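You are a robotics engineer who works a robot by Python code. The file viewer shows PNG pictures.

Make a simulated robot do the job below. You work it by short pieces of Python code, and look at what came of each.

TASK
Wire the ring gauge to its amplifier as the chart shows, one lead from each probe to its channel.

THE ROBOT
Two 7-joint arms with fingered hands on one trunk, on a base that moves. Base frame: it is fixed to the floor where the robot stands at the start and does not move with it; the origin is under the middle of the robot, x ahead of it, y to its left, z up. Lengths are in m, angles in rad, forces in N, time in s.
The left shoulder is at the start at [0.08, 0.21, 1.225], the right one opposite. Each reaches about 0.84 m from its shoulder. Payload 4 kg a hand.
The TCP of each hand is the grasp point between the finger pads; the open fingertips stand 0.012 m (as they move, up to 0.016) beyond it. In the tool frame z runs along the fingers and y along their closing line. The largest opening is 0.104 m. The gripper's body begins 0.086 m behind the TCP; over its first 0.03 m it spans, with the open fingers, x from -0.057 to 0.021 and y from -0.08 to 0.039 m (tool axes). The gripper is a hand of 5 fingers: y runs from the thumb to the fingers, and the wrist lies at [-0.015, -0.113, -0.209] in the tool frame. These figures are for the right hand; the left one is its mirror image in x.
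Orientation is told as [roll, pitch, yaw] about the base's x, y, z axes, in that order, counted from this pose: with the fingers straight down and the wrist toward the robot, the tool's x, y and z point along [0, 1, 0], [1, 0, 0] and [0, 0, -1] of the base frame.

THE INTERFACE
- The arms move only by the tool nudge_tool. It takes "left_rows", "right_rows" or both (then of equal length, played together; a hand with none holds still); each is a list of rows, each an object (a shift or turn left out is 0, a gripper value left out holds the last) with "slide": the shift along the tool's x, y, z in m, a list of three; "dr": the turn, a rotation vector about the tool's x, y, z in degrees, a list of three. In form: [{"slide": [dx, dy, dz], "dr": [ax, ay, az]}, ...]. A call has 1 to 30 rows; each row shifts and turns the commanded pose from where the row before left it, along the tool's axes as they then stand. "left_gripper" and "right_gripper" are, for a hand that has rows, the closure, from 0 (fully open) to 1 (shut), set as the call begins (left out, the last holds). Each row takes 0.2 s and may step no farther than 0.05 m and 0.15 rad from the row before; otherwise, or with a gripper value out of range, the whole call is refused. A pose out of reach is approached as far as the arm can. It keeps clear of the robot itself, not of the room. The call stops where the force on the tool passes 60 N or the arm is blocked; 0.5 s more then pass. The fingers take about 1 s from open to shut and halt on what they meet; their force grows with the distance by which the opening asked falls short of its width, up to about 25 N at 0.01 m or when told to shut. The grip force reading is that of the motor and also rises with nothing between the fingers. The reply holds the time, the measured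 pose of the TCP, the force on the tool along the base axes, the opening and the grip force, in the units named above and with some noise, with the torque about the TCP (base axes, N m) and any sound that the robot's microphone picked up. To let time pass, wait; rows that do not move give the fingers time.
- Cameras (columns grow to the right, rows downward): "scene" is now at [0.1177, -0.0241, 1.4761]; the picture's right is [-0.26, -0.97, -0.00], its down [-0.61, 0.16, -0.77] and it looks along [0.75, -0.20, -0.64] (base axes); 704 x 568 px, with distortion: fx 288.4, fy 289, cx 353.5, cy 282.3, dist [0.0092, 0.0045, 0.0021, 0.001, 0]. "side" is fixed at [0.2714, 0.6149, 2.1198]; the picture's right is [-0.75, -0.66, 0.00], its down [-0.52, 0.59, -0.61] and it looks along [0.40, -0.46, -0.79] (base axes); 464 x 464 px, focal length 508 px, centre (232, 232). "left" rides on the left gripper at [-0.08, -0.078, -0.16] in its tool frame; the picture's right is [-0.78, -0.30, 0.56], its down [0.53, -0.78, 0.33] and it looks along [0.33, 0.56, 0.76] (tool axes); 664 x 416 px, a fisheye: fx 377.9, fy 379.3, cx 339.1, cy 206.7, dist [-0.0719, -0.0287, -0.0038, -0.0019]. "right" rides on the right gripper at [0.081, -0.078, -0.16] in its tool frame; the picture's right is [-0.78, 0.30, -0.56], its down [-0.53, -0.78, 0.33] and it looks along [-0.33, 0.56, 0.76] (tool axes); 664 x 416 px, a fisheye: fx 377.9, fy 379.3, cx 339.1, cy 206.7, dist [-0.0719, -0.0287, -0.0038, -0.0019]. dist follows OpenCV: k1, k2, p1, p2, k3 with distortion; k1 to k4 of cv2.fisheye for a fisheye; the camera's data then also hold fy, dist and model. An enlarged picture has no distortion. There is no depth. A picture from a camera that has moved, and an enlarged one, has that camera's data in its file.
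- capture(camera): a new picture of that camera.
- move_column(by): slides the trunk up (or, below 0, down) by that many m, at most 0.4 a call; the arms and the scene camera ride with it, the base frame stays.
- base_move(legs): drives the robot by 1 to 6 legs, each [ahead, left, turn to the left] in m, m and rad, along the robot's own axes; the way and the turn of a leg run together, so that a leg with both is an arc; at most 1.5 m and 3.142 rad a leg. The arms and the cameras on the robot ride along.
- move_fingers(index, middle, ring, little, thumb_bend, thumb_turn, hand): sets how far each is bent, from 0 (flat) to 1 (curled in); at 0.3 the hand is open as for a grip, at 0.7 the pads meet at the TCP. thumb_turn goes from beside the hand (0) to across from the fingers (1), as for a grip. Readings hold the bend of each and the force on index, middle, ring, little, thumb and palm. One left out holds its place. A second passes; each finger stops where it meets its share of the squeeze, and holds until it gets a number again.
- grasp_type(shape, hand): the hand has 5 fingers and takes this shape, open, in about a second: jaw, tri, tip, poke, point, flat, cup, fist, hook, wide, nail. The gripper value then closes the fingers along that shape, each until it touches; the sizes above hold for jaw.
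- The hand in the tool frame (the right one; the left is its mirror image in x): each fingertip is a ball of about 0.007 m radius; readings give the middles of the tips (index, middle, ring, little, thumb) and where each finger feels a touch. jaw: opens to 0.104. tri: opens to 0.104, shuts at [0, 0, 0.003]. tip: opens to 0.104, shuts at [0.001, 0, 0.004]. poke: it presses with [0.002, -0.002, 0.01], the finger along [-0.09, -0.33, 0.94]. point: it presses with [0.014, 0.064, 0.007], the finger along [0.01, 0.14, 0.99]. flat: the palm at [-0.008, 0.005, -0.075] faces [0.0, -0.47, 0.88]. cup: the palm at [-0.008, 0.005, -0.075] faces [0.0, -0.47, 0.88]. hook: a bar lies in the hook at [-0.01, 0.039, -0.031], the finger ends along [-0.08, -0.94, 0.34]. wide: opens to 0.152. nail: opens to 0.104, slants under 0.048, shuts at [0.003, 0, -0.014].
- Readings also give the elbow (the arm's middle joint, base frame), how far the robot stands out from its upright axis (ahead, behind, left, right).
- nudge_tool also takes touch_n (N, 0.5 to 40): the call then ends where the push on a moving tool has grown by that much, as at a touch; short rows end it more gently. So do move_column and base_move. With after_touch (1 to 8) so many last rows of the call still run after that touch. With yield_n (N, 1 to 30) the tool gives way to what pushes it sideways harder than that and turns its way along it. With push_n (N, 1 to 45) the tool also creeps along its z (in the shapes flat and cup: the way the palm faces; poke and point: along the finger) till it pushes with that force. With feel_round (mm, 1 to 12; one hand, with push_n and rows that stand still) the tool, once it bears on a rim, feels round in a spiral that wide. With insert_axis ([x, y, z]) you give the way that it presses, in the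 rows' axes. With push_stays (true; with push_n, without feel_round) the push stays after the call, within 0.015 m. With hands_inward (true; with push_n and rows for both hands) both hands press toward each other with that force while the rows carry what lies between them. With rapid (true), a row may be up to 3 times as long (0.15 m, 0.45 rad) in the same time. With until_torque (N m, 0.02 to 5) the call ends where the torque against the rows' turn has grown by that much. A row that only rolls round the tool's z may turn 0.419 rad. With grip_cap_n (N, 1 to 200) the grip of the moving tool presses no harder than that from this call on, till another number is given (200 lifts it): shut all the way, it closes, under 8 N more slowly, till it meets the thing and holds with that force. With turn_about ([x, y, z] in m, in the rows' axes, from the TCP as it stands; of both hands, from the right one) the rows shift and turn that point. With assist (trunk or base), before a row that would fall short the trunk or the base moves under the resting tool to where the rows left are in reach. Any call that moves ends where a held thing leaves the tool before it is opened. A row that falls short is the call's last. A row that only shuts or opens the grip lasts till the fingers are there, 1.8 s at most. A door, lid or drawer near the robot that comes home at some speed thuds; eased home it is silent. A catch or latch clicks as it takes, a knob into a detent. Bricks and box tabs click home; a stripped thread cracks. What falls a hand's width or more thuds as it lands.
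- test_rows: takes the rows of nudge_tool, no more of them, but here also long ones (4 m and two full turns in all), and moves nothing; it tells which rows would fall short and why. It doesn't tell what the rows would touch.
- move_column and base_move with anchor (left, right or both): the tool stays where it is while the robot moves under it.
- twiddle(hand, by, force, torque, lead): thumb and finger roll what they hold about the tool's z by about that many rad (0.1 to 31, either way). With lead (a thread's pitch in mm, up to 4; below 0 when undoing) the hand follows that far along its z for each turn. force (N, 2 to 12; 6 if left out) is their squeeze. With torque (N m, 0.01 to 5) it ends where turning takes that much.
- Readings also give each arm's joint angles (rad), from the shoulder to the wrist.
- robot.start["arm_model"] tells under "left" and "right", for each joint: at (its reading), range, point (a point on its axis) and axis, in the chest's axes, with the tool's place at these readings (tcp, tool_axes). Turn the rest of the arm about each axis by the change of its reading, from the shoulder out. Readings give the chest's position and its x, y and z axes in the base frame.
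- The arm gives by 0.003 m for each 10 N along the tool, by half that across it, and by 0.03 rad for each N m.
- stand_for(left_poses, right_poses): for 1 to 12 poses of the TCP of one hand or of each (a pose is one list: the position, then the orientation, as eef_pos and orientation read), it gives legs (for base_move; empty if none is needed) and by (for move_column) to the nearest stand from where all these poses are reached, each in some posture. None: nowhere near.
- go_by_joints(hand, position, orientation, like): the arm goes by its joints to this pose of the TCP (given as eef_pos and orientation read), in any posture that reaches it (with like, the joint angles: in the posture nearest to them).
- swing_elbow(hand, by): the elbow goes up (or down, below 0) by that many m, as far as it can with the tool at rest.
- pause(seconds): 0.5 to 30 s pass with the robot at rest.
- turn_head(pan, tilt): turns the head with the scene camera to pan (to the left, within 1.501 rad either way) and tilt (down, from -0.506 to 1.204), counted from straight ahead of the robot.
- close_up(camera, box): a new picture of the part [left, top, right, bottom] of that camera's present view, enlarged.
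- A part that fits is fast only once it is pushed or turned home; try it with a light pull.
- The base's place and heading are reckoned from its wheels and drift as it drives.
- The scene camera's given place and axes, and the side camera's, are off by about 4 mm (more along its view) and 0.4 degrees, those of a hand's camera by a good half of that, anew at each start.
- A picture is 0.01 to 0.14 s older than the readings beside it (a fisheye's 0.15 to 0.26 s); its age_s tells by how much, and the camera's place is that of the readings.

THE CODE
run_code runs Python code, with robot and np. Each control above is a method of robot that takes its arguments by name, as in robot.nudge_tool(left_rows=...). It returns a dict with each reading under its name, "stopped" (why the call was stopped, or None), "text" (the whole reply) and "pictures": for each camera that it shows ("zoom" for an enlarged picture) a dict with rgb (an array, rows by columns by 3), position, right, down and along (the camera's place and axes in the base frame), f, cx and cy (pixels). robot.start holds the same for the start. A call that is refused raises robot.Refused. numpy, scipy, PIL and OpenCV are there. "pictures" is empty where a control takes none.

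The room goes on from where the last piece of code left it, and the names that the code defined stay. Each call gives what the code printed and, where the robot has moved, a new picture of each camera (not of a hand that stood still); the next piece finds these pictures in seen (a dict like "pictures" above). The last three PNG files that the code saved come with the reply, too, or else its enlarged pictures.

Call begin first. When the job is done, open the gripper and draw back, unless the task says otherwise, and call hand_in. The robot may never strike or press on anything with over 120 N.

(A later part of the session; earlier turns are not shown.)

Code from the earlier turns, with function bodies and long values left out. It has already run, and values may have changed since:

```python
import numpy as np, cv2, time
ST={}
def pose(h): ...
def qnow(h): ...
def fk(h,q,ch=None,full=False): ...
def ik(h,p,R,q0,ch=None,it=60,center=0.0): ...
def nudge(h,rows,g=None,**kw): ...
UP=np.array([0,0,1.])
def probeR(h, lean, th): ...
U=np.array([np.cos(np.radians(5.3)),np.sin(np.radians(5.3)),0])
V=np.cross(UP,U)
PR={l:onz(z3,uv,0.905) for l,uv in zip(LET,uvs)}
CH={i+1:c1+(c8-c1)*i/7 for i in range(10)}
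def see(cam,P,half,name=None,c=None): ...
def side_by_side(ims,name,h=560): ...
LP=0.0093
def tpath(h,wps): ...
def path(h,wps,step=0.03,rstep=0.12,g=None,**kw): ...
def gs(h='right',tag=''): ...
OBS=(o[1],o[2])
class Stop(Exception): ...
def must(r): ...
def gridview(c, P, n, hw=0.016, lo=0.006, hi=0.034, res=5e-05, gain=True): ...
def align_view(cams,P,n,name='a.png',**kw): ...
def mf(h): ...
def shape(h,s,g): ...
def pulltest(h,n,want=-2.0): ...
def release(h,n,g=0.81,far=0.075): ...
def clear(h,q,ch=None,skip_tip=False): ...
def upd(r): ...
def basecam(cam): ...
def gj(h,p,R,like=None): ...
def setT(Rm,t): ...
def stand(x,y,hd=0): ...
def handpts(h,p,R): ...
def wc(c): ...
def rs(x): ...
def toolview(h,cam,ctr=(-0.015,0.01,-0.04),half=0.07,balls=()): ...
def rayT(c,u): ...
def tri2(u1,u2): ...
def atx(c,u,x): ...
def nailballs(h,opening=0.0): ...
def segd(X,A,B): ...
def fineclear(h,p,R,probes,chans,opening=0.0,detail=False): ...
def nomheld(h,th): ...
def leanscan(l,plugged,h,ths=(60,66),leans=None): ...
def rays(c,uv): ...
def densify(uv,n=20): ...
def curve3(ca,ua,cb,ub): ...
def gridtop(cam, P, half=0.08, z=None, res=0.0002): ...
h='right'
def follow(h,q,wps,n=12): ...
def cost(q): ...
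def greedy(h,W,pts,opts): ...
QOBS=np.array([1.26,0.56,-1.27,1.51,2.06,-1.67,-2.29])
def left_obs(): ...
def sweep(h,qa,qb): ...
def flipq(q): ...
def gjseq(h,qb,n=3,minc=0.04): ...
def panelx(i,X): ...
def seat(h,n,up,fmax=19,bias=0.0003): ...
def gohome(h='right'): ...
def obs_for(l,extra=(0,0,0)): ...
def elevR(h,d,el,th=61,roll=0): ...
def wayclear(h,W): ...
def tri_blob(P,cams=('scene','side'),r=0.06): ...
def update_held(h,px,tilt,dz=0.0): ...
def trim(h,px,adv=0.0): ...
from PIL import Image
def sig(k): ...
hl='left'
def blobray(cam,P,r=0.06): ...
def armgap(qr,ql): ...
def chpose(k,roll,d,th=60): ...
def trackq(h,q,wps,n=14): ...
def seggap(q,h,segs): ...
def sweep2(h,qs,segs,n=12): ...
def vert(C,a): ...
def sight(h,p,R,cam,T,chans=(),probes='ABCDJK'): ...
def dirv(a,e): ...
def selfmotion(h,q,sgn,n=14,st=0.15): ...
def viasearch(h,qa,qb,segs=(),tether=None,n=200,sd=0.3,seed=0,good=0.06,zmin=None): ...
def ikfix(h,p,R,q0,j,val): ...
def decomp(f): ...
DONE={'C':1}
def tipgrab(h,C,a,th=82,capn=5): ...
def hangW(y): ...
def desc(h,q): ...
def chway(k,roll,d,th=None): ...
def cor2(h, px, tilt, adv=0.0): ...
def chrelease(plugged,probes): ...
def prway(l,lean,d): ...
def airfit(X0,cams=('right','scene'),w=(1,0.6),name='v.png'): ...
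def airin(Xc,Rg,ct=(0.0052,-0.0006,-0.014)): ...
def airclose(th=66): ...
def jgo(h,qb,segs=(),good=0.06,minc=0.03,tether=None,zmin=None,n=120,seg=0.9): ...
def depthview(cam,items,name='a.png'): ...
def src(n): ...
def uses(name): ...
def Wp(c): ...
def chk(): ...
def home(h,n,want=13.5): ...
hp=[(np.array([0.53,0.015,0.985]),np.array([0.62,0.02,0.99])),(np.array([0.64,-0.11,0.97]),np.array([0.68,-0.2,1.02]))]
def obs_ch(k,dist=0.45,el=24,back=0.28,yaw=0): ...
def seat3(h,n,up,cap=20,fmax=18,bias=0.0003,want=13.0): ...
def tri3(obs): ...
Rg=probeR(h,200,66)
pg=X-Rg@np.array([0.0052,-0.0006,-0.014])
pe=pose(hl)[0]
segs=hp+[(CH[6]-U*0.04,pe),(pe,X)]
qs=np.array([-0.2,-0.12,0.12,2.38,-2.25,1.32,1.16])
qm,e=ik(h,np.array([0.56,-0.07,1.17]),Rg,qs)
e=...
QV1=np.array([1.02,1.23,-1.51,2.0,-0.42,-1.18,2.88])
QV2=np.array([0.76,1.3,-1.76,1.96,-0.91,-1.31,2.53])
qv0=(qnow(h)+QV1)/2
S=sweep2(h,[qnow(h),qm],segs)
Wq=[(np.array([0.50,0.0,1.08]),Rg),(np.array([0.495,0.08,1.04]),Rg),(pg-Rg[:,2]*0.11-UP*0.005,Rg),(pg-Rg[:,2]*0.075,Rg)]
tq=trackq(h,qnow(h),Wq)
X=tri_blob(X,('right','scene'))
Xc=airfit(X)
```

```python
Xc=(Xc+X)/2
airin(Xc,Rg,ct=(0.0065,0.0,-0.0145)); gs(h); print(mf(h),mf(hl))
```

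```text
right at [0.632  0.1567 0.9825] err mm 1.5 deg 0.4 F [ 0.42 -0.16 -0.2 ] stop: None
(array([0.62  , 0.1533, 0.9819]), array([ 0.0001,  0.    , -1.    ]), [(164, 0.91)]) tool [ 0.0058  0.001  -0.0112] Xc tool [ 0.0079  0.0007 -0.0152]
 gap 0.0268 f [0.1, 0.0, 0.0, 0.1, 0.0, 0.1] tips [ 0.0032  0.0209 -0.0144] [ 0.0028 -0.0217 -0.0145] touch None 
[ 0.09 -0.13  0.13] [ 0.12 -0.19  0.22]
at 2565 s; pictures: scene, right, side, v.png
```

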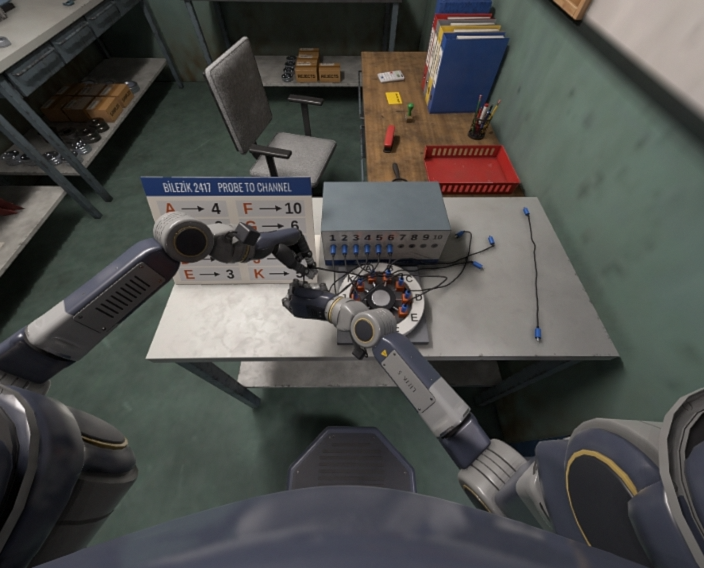

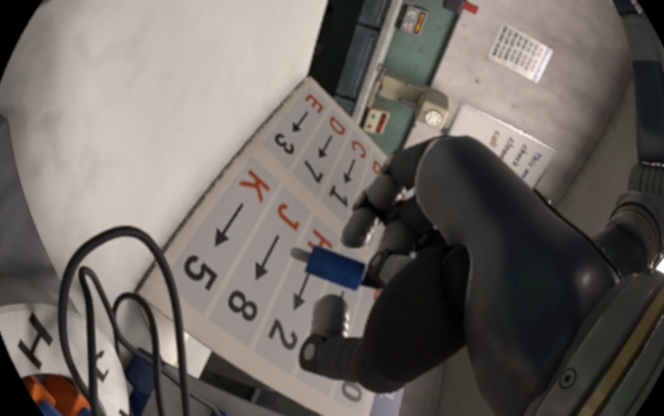

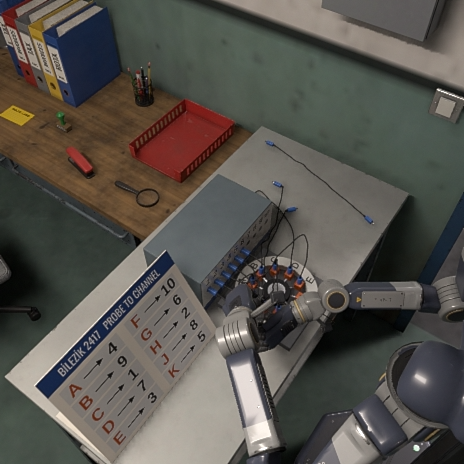

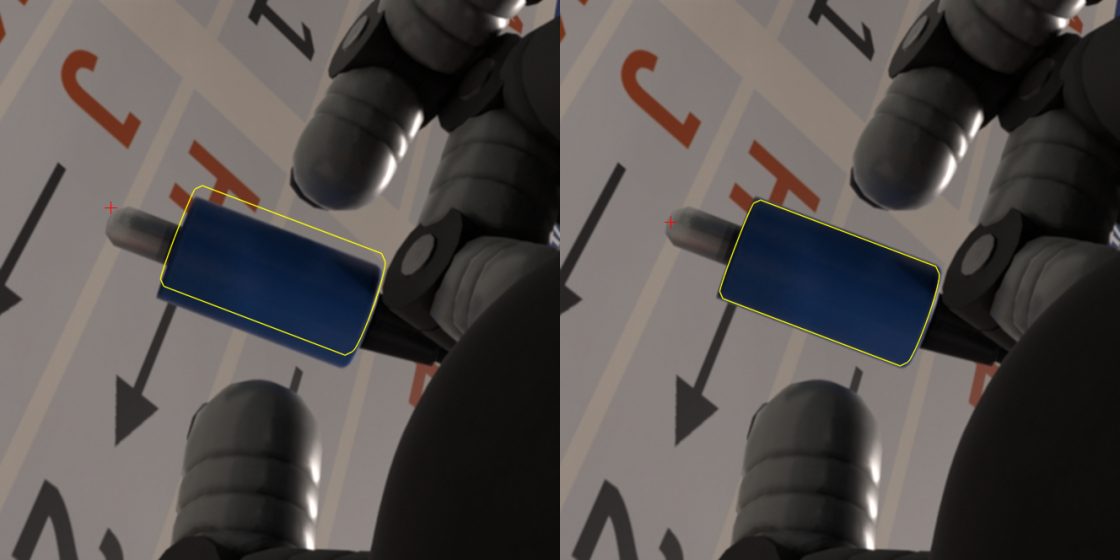

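```python
airclose()
if ST[h+'_finger_gap']<0.004: raise Stop('empty')
nudge(h,[{}]*2,g=1.0,grip_cap_n=14)
nudge(hl,[{}]*4,g=0.45); gs(hl)
p,R=pose(hl)
must(path(hl,[(p-R[:,2]*0.04+UP*0.01,R),(p-R[:,2]*0.08+UP*0.04,R)],step=0.01,touch_n=2.5))
gs(h)
basecam('scene'); Image.fromarray(see('scene',np.array([0.65,0.06,0.98]),0.22)['rgb']).save('a.png')
for l_ in (195,205,215,225): print(l_, fineclear(h,*prway('G',l_,-LP),'ABCDEHJK',[1,2,3],0.0,True)[:3], fineclear(h,*prway('G',l_,-LP),'ABCDEHJK',[1,2,3],0.02,True)[:2])
```

```text
shut gap 0.008 f [6.3, 0.1, 0.1, 0.0, 6.1, 0.1] tips [ 0.0046  0.0097 -0.0134] [ 0.0022 -0.0142 -0.0156] touch [[0.004, 0.0055, -0.0131], None, None, None, [0.0016, -0.0084, -0.0138]] 
12 gap 0.0069 f [11.9, 0.1, 0.0, 0.0, 11.8, 0.1] tips [ 0.0031  0.009  -0.0127] [ 0.0028 -0.0132 -0.0147] touch [[0.0026, 0.0046, -0.013], None, None, None, [0.0016, -0.008, -0.0145]] 
in hand [ 0.006  -0.0013 -0.0114] [ 0.8847 -0.0106  0.4661] theta 62.2 [(91, 0.76)] offs mm [array([0., 0., 0.])]
 gap 0.0582 f [0.0, 0.0, 0.0, 0.0, 0.0, 0.1] tips [0.0003 0.0352 0.0041] [ 0.     -0.0373  0.0036] touch None 
left at [0.6184 0.1645 1.1965] err mm 2.1 F [-0.11  0.09  0.5 ] gap 0.0582 q [ 1.1   1.26 -1.3   1.81  1.7  -1.12  0.37] stop: None
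 gap 0.0066 f [12.6, 0.0, 0.0, 0.0, 12.4, 0.0] tips [ 0.0041  0.0094 -0.0124] [ 0.002  -0.013  -0.0153] touch [[0.0027, 0.0049, -0.0133], None, None, None, [0.0028, -0.0085, -0.014]] 
195 [(0.0076, 'ring', 0), (0.019, 'H', 0), (0.0364, 'table', 5)] [(0.0077, 'ring', 0), (0.019, 'H', 0)]
205 [(0.0076, 'ring', 0), (0.0239, 'H', 0), (0.0333, 'E', 4)] [(0.0077, 'ring', 0), (0.024, 'H', 0)]
215 [(0.0076, 'ring', 0), (0.0267, 'E', 4), (0.0277, 'H', 0)] [(0.0077, 'ring', 0), (0.0211, 'E', 4)]
225 [(0.0076, 'ring', 0), (0.0197, 'E', 4), (0.0303, 'H', 0)] [(0.0077, 'ring', 0), (0.0152, 'E', 4)]
at 2576 s; pictures: scene, right, left, side, v.png, a.png
```

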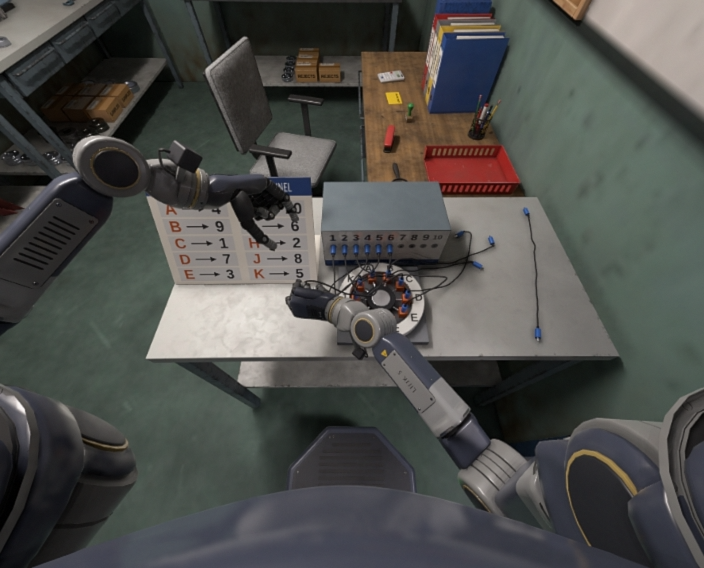

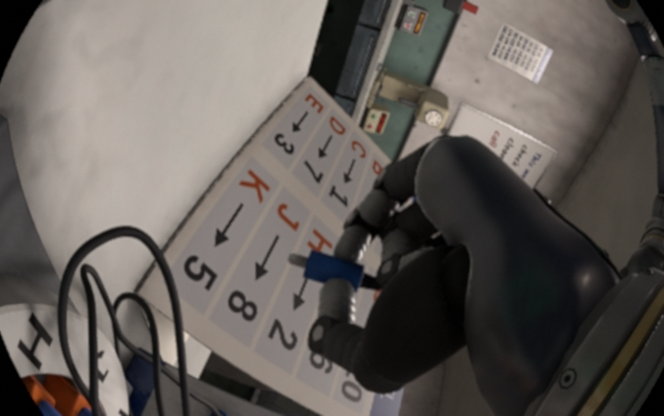

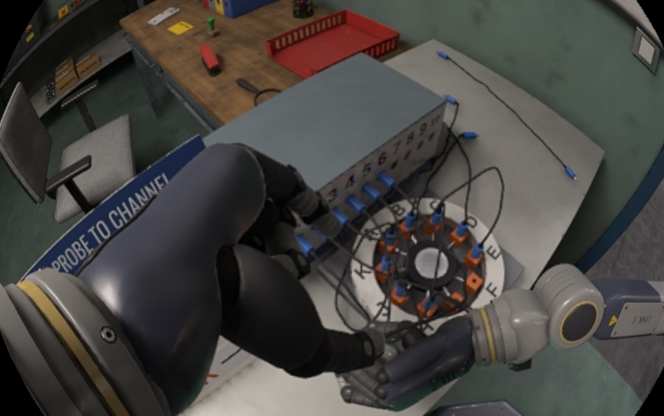

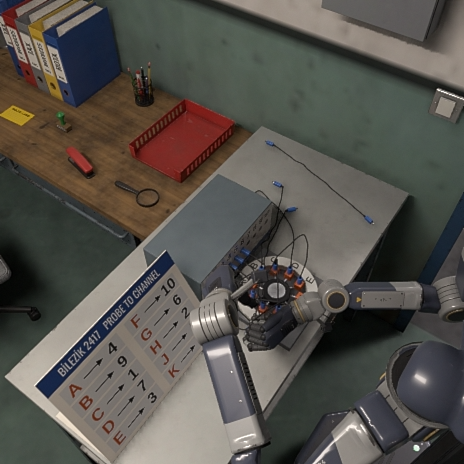

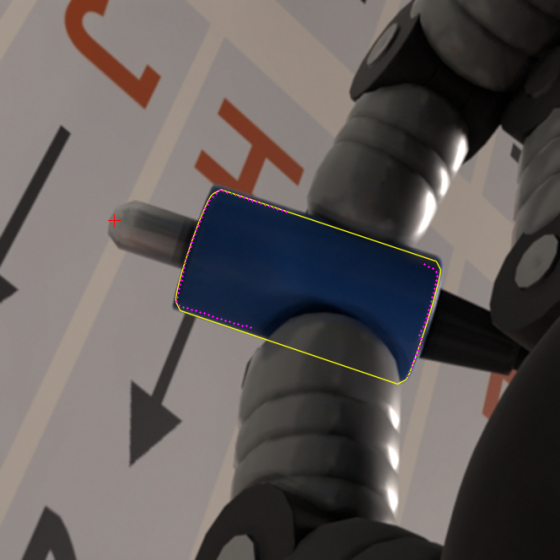

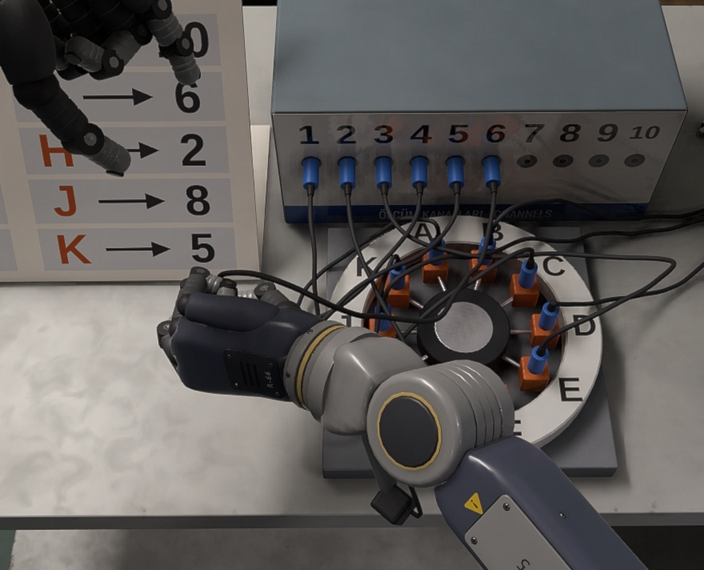

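```python
p,R=pose(hl); must(path(hl,[(p+UP*0.08+V*0.06,R)],step=0.03))
pG,RG=prway('G',212,0.03); p,R=pose(h)
Wq=[(p+np.array([-0.015,0,0.05]),R),(np.array([0.62,0.12,1.08]),R),(np.array([0.62,0.02,1.085]),RG),(pG+np.array([0.0,-0.04,0.11]),RG),(pG+np.array([0.0,-0.04,0.02]),RG)]
print(pG,tpath(h,Wq+[(pG,RG)]),[fineclear(h,*w,'ABCDEHJK',[],0.0) for w in Wq[-2:]])
must(path(h,Wq,step=0.015,touch_n=3)); gs(h)
basecam('scene'); basecam('side'); Pq=np.array([0.64,-0.03,0.97])
side_by_side([see('scene',Pq,0.2)['rgb'],see('side',Pq,0.2)['rgb']],'a.png',h=640)
```

```text
left at [0.6121 0.2248 1.2753] err mm 1.3 F [ 0.7   1.07 -0.2 ] gap 0.0582 q [ 1.17  1.41 -1.1   1.7   1.92 -1.32  0.3 ] stop: None
[ 0.6103 -0.0127  0.9481] every row is in reach [(0.125, 'E', 4), (0.0389, 'E', 4)]
right at [ 0.6085 -0.053   0.9655] err mm 3.2 F [0.99 0.2  0.8 ] gap 0.0065 q [ 0.46 -0.1  -0.18  1.66 -1.96  1.46  0.34] stop: None
 gap 0.0065 f [12.7, 0.0, 0.0, 0.1, 12.4, 0.0] tips [ 0.0041  0.0094 -0.0124] [ 0.002  -0.013  -0.0153] touch [[0.0027, 0.0048, -0.0134], None, None, None, [0.0025, -0.0083, -0.0136]]
at 2593 s; pictures: scene, right, left, side, a.png
```

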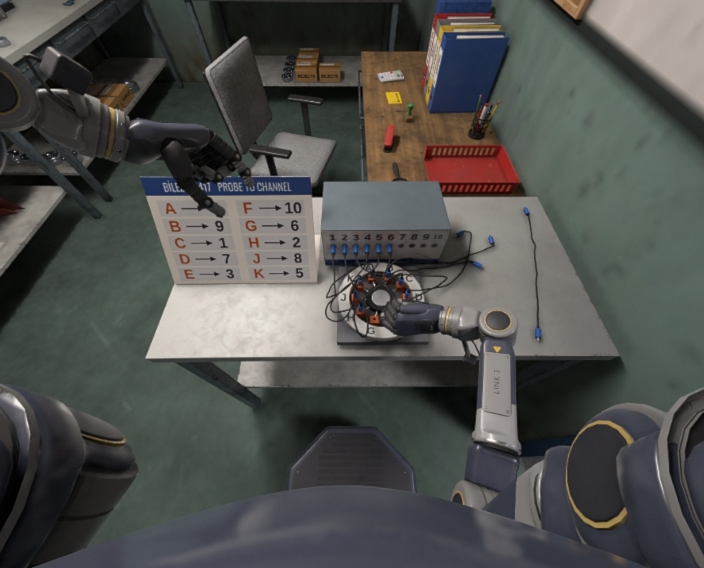

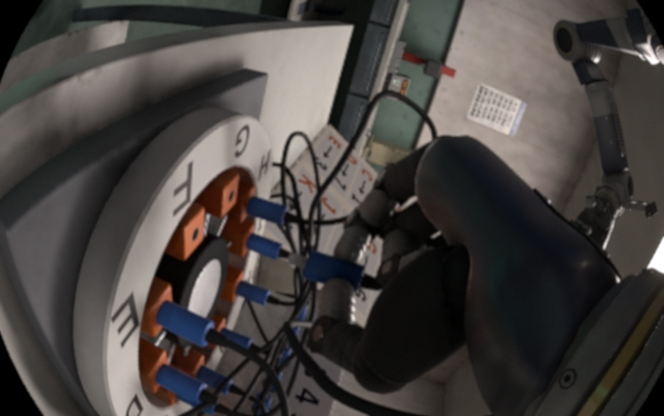

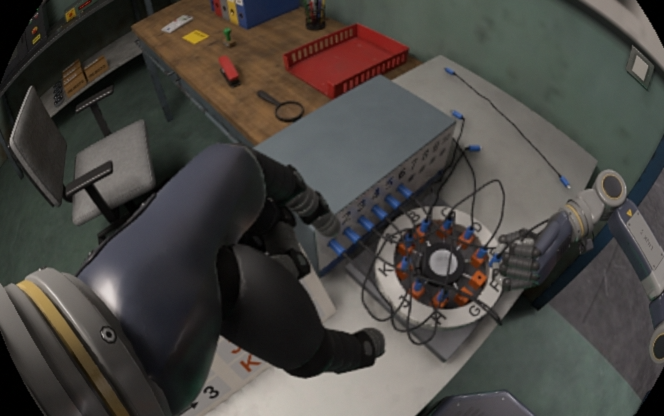

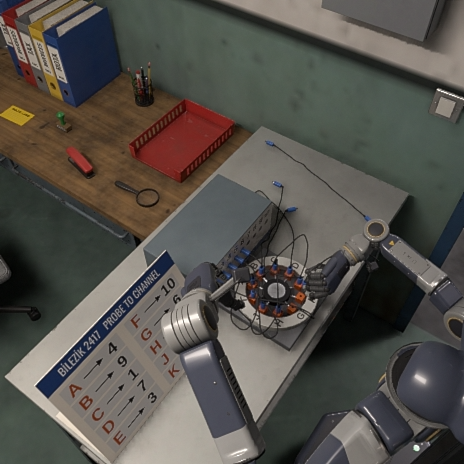

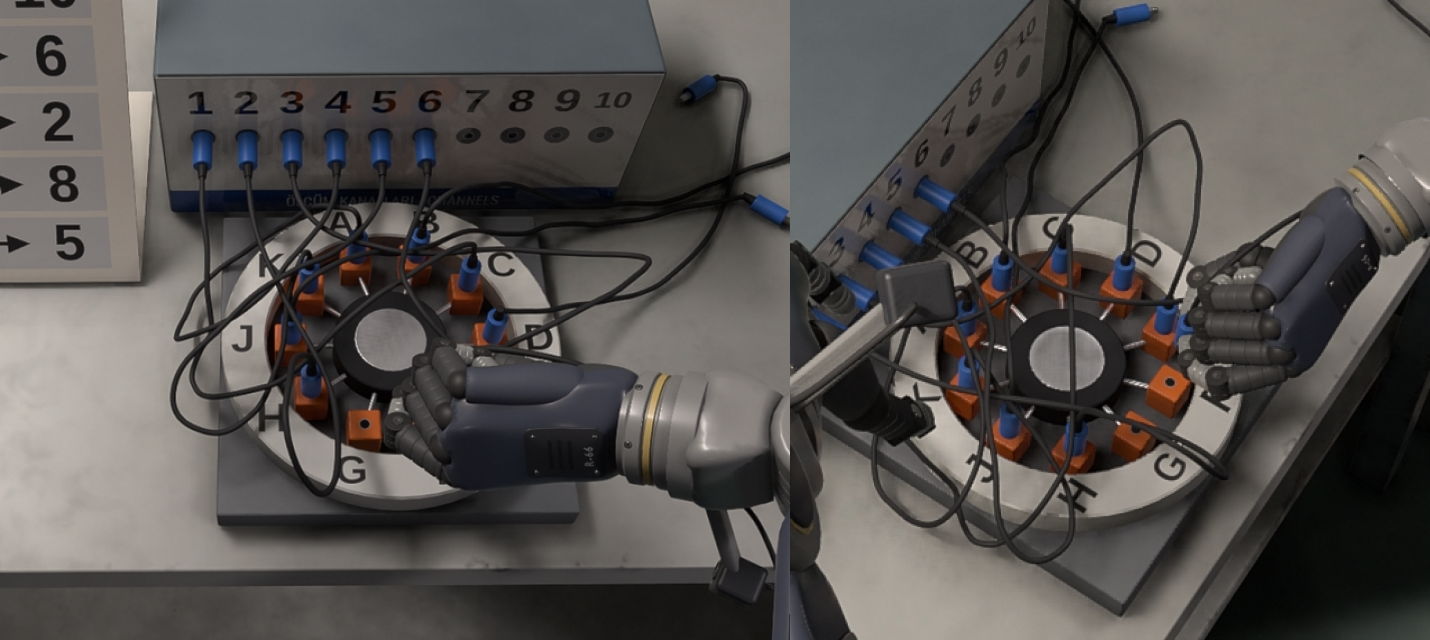

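```python
shape(hl,'nail',0.95)
po=obs_for('G',(-0.05,-0.01,0.01)); qo,e=ik(hl,po,OBS[1],QOBS); print(po,qo,e,clear(hl,qo),armgap(qnow(h),qo))
jgo(hl,qo,hp)
must(path(h,[(pG+np.array([0,-0.03,-0.005]),RG),prway('G',212,0.02),prway('G',212,0.012)],step=0.006,touch_n=3)); print(mf(h))
basecam('right'); basecam('left')
align_view(['right','left'],PR['G'],UP)
```

```text
[0.5392 0.1501 1.0859] [ 1.3347  0.5175 -1.3083  1.5243  2.0231 -1.7082 -2.3145] 4.304435647052914e-06 (0.181, 'table', 5) 0.233
via [ 1.25  0.96 -1.2   1.61  1.97 -1.52 -1.01] 0.060 [((0.219, 'chart', 3), np.float64(0.314), 0.256), ((0.181, 'table', 5), np.float64(0.233), 0.156)]
left gj [0.5864 0.2422 1.206 ] q [ 1.21  1.13 -1.11  1.66  1.91 -1.46 -0.35] elbow [0.292 0.481 1.222] stop None
left gj [0.5669 0.2361 1.1464] q [ 1.23  0.9  -1.12  1.61  1.92 -1.58 -0.99] elbow [0.275 0.446 1.163] stop None
left gj [0.5524 0.2022 1.1041] q [ 1.35  0.87 -1.42  1.58  2.14 -1.49 -1.72] elbow [0.247 0.447 1.159] stop None
left gj [0.5396 0.1489 1.0882] q [ 1.38  0.62 -1.46  1.53  2.14 -1.62 -2.38] elbow [0.232 0.389 1.111] stop None
right at [ 0.6111 -0.0125  0.931 ] err mm 1.2 F [-0.48 -0.25 -0.8 ] gap 0.0065 q [ 0.39 -0.09 -0.26  1.54 -1.95  1.29  0.29] stop: None
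[-0.48 -0.25 -0.8 ]
panel width 641 20 px/mm; e [array([ 0.8359, -0.5489,  0.    ]), array([-0.9367, -0.3502,  0.    ])]
at 2605 s; pictures: scene, right, left, side, a.png
```

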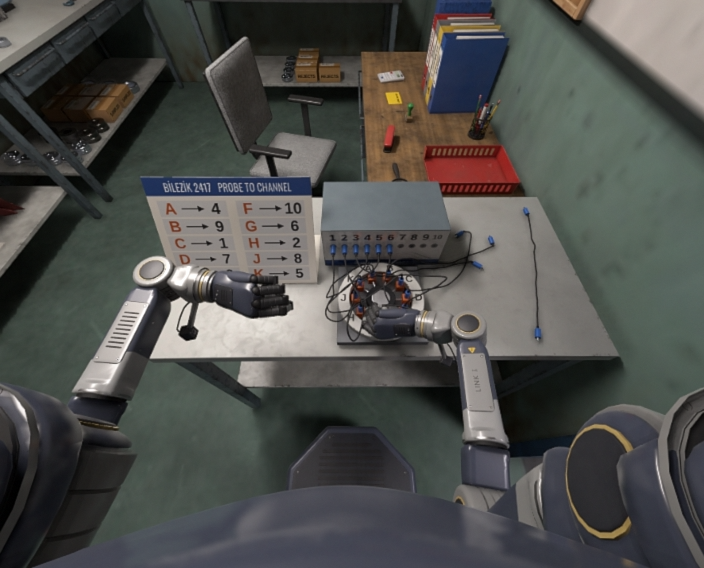

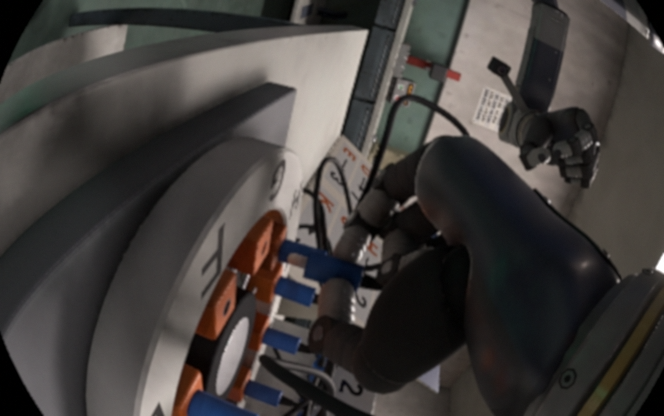

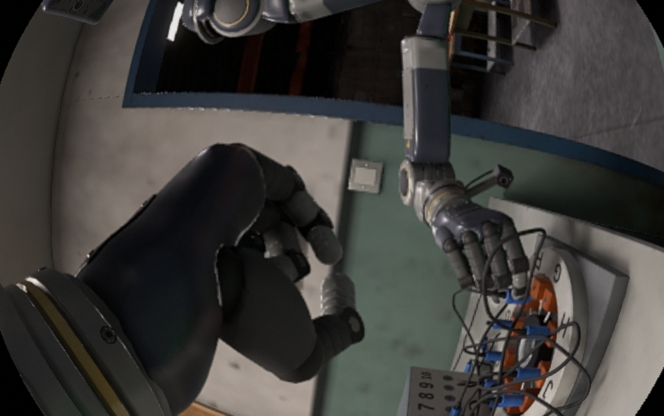

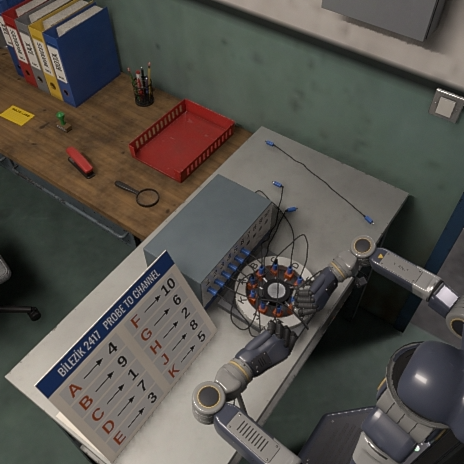

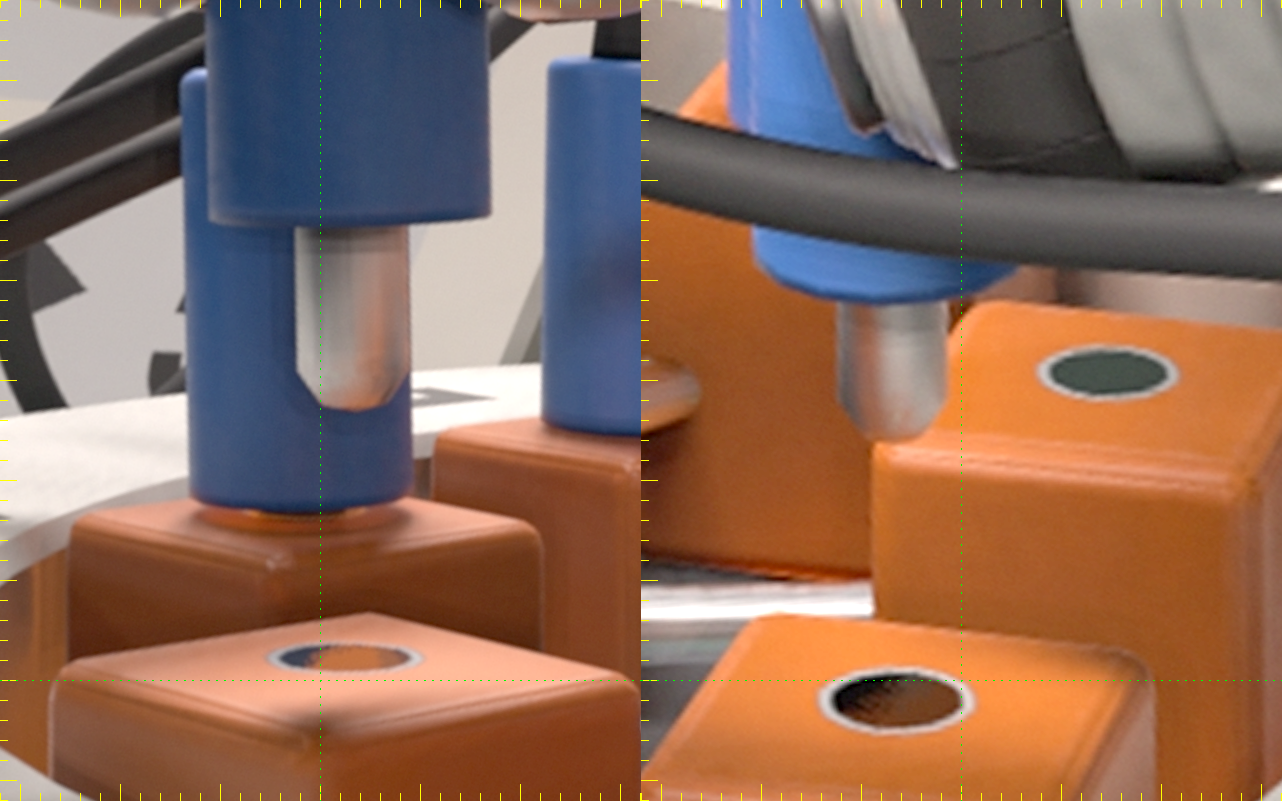

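```python
ims=[]
for l in 'HJKABE':
    c_=see('right',PR[l]+UP*0.008,0.022); g=gridview(c_,PR[l],UP,hw=0.01); ims.append(g[0][350:,:])
im=Image.fromarray(np.vstack([np.hstack(ims[:3]),np.hstack(ims[3:])])); im.save('b.png'); print(im.size)
basecam('right'); align_view(['right','left'],PR['G'],UP,name='c.png')
```

```text
(1203, 902)
panel width 641 20 px/mm; e [array([ 0.8359, -0.5489,  0.    ]), array([-0.9367, -0.3502,  0.    ])]
at 2605 s; pictures: b.png, c.png
```

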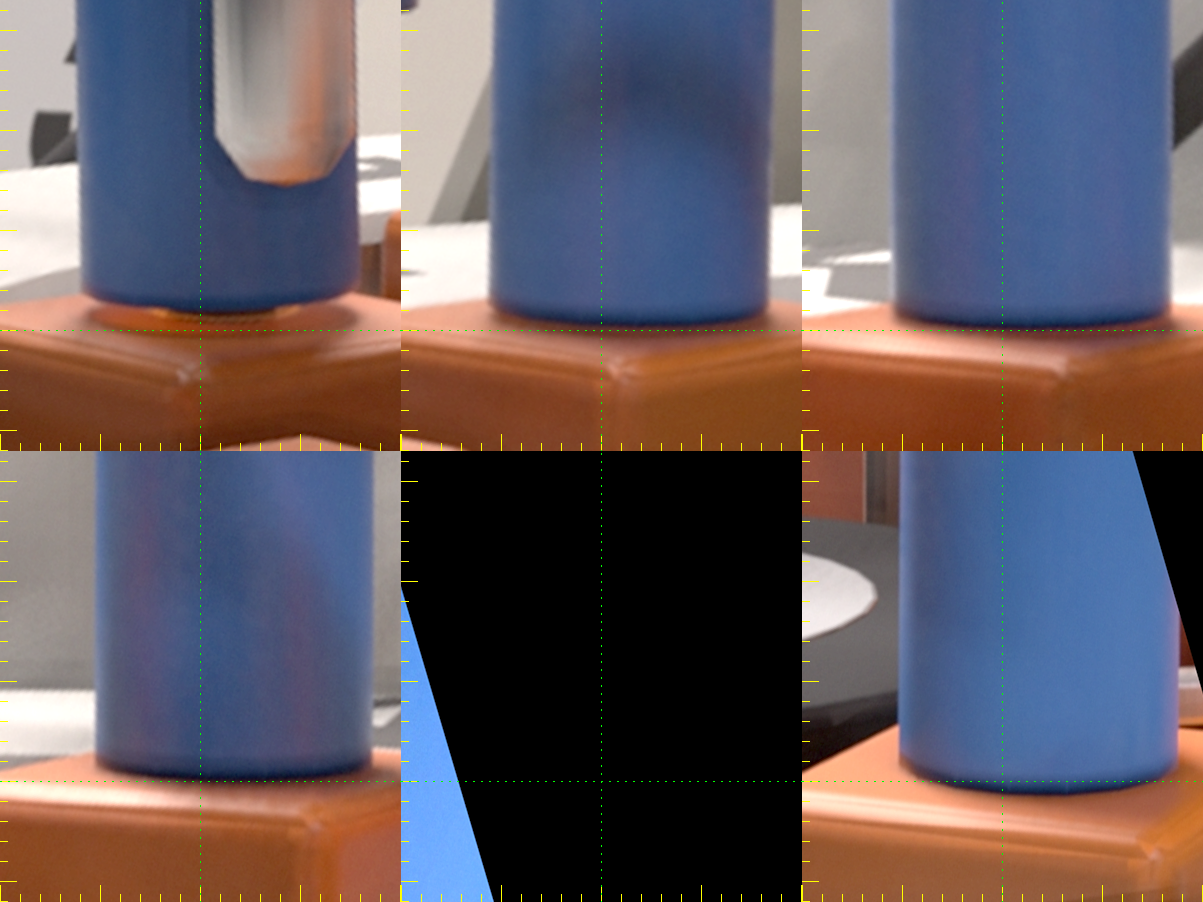

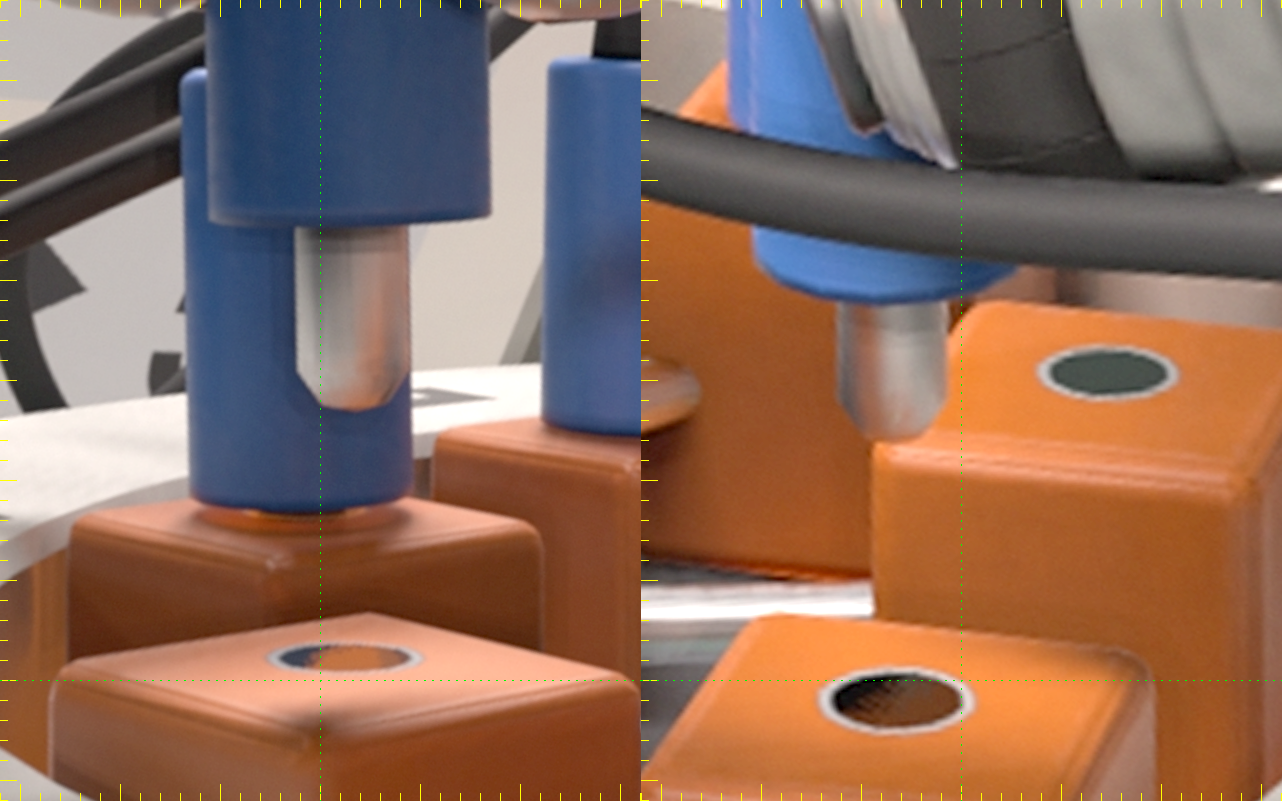

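```python
cor2(h,[9,-6],[0.9,-0.6],0.0085)
upd(robot.pause(seconds=0.5)); print(mf(h))
basecam('right'); basecam('left')
align_view(['right','left'],PR['G'],UP)
```

```text
shift mm [-0.09  0.05 -8.59] turn [ 0.4  0.8 -0. ]
[ 0.22  0.16 -0.02]
panel width 641 20 px/mm; e [array([ 0.8335, -0.5525,  0.    ]), array([-0.9367, -0.3502,  0.    ])]
at 2607 s; pictures: scene, right, side, a.png
```

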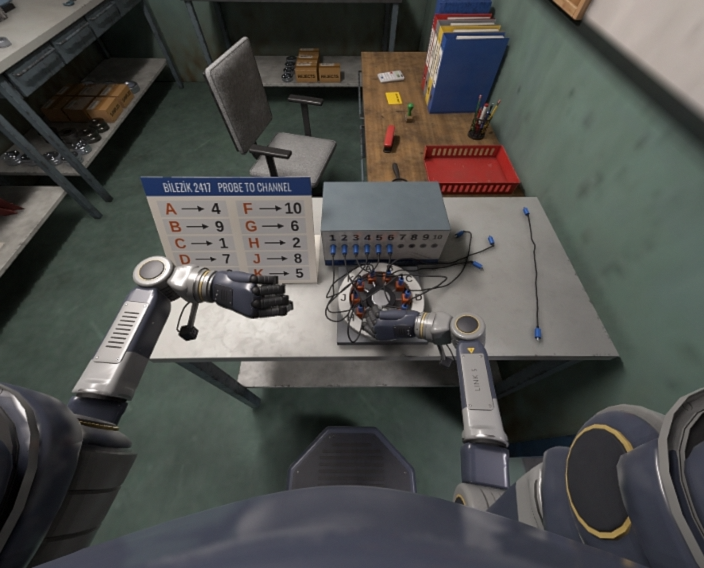

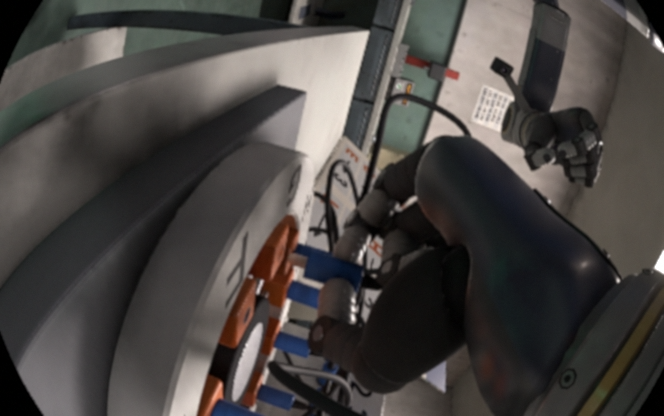

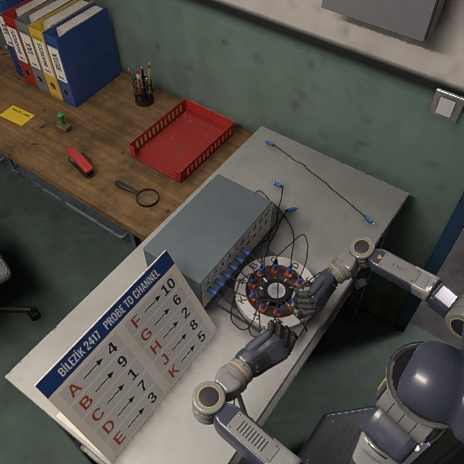

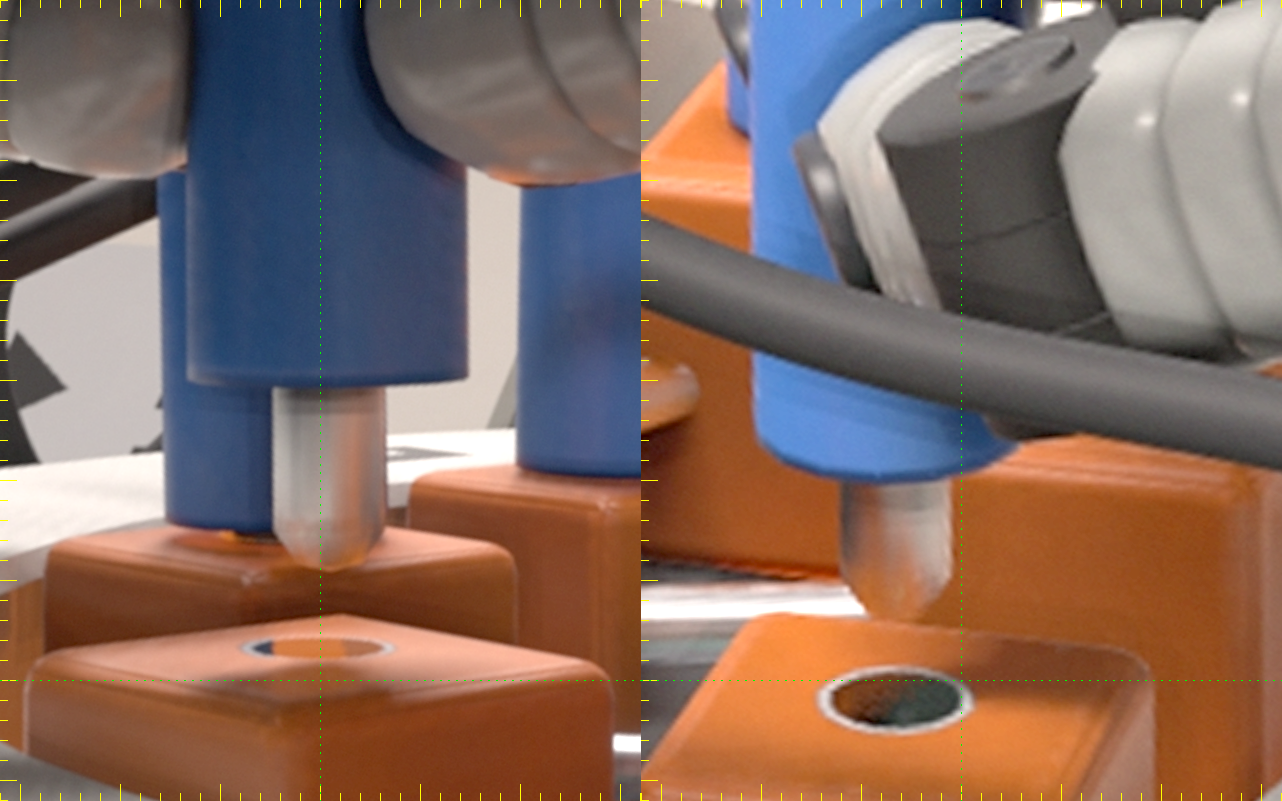

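```python
cor2(h,[10,0],[0,0],0.0)
sn=seat3(h,UP,0.004,cap=20,want=14)
if sn: pulltest(h,UP)
basecam('right'); basecam('left')
align_view(['right','left'],PR['G'],UP)
```

```text
shift mm [-0.22  0.58  0.  ] turn [-0.  0.  0.]
  depth 3.6 push 1.9 side 0.7 (thumb 0.6) grip [13.0, 13.2] 
  depth 4.8 push 4.2 side 0.4 (thumb -0.1) grip [18.5, 18.1] 
  depth 5.2 push 6.1 side 0.3 (thumb -0.3) grip [19.2, 18.4] 
  depth 8.0 push 8.2 side 1.0 (thumb -1.0) grip [20.0, 18.6] 
  depth 9.3 push 9.1 side 1.5 (thumb -1.5) grip [20.6, 18.5] 
   HEARD snap
  depth 12.9 push 8.4 side 1.4 (thumb -1.4) grip [20.5, 19.1] 
  depth 13.0 push 11.3 side 0.5 (thumb -0.4) grip [20.8, 19.7] 
  depth 13.4 push 12.7 side 1.7 (thumb -1.2) grip [21.0, 19.7] 
  depth 13.4 push 13.5 side 0.5 (thumb -0.5) grip [21.1, 19.7] 
  depth 11.6 push 15.1 side 0.9 (thumb -0.9) grip [21.5, 20.0] 
snap True
pull -3.8 N after 0.9 mm
panel width 641 20 px/mm; e [array([ 0.8378, -0.546 ,  0.    ]), array([-0.9366, -0.3504,  0.    ])]
at 2623 s; pictures: scene, right, side, a.png
```

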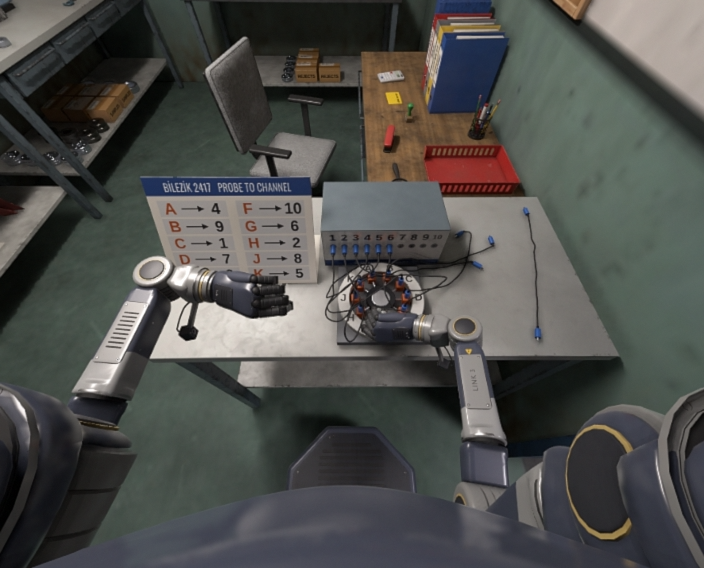

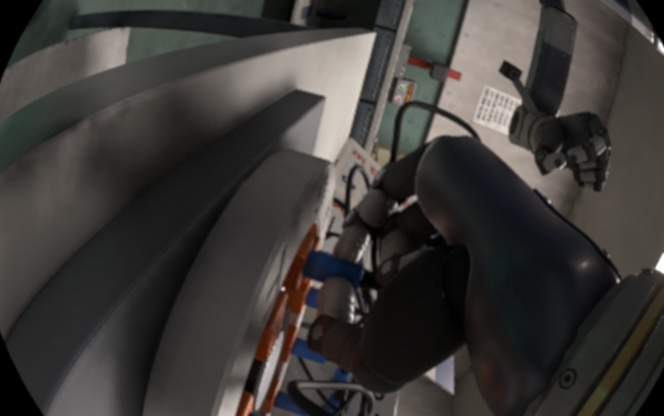

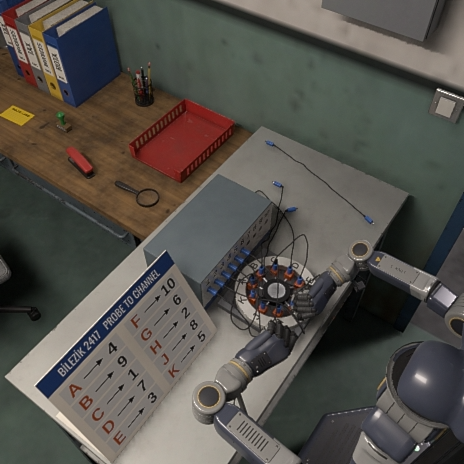

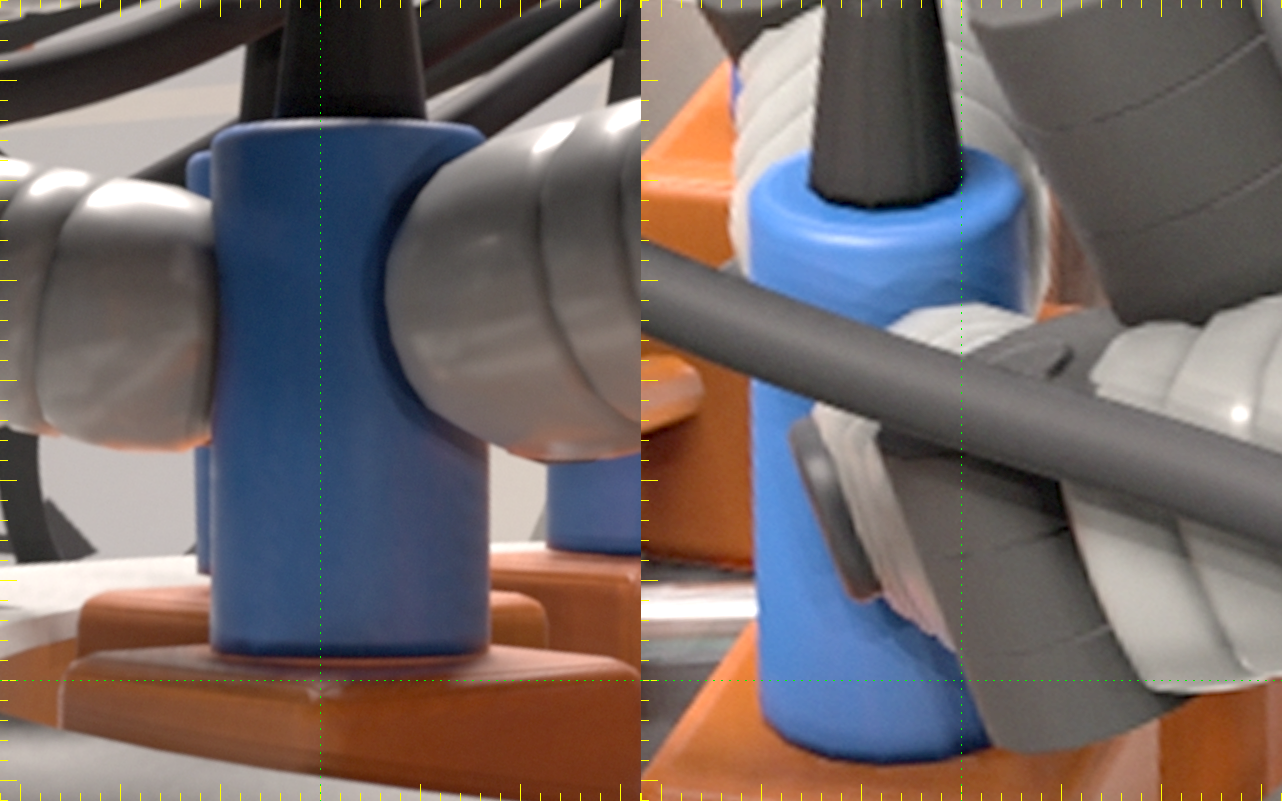

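```python
release(h,UP); DONE['G']=6
p,R=pose(h); must(path(h,[(p+np.array([-0.04,-0.05,0.02]),R)],step=0.01,touch_n=2.5))
p,R=pose(hl); must(path(hl,[(p+UP*0.12+V*0.12+U*0.0,R)],step=0.03))
basecam('scene'); basecam('side'); Pq=np.array([0.70,-0.1,0.93])
side_by_side([see('scene',Pq,0.25)['rgb'],see('side',Pq,0.25)['rgb']],'a.png',h=700)
```

```text
right at [ 0.5551 -0.0483  1.004 ] err mm 2.5 F [-0.4  -0.04  0.5 ] gap 0.0209 q [ 0.48 -0.26 -0.15  1.9  -1.98  1.56  0.42] stop: None
right at [ 0.5157 -0.0975  1.0253] err mm 1.7 F [0.29 0.13 0.2 ] gap 0.0209 q [ 0.55 -0.32  0.04  2.02 -1.91  1.81  0.38] stop: None
left at [0.5271 0.2698 1.2085] err mm 2.8 F [-0.37 -0.34  1.2 ] gap 0.0066 q [ 1.41  0.94 -1.2   1.48  2.46 -1.83 -2.16] stop: None
at 2635 s; pictures: scene, right, left, side, a.png
```

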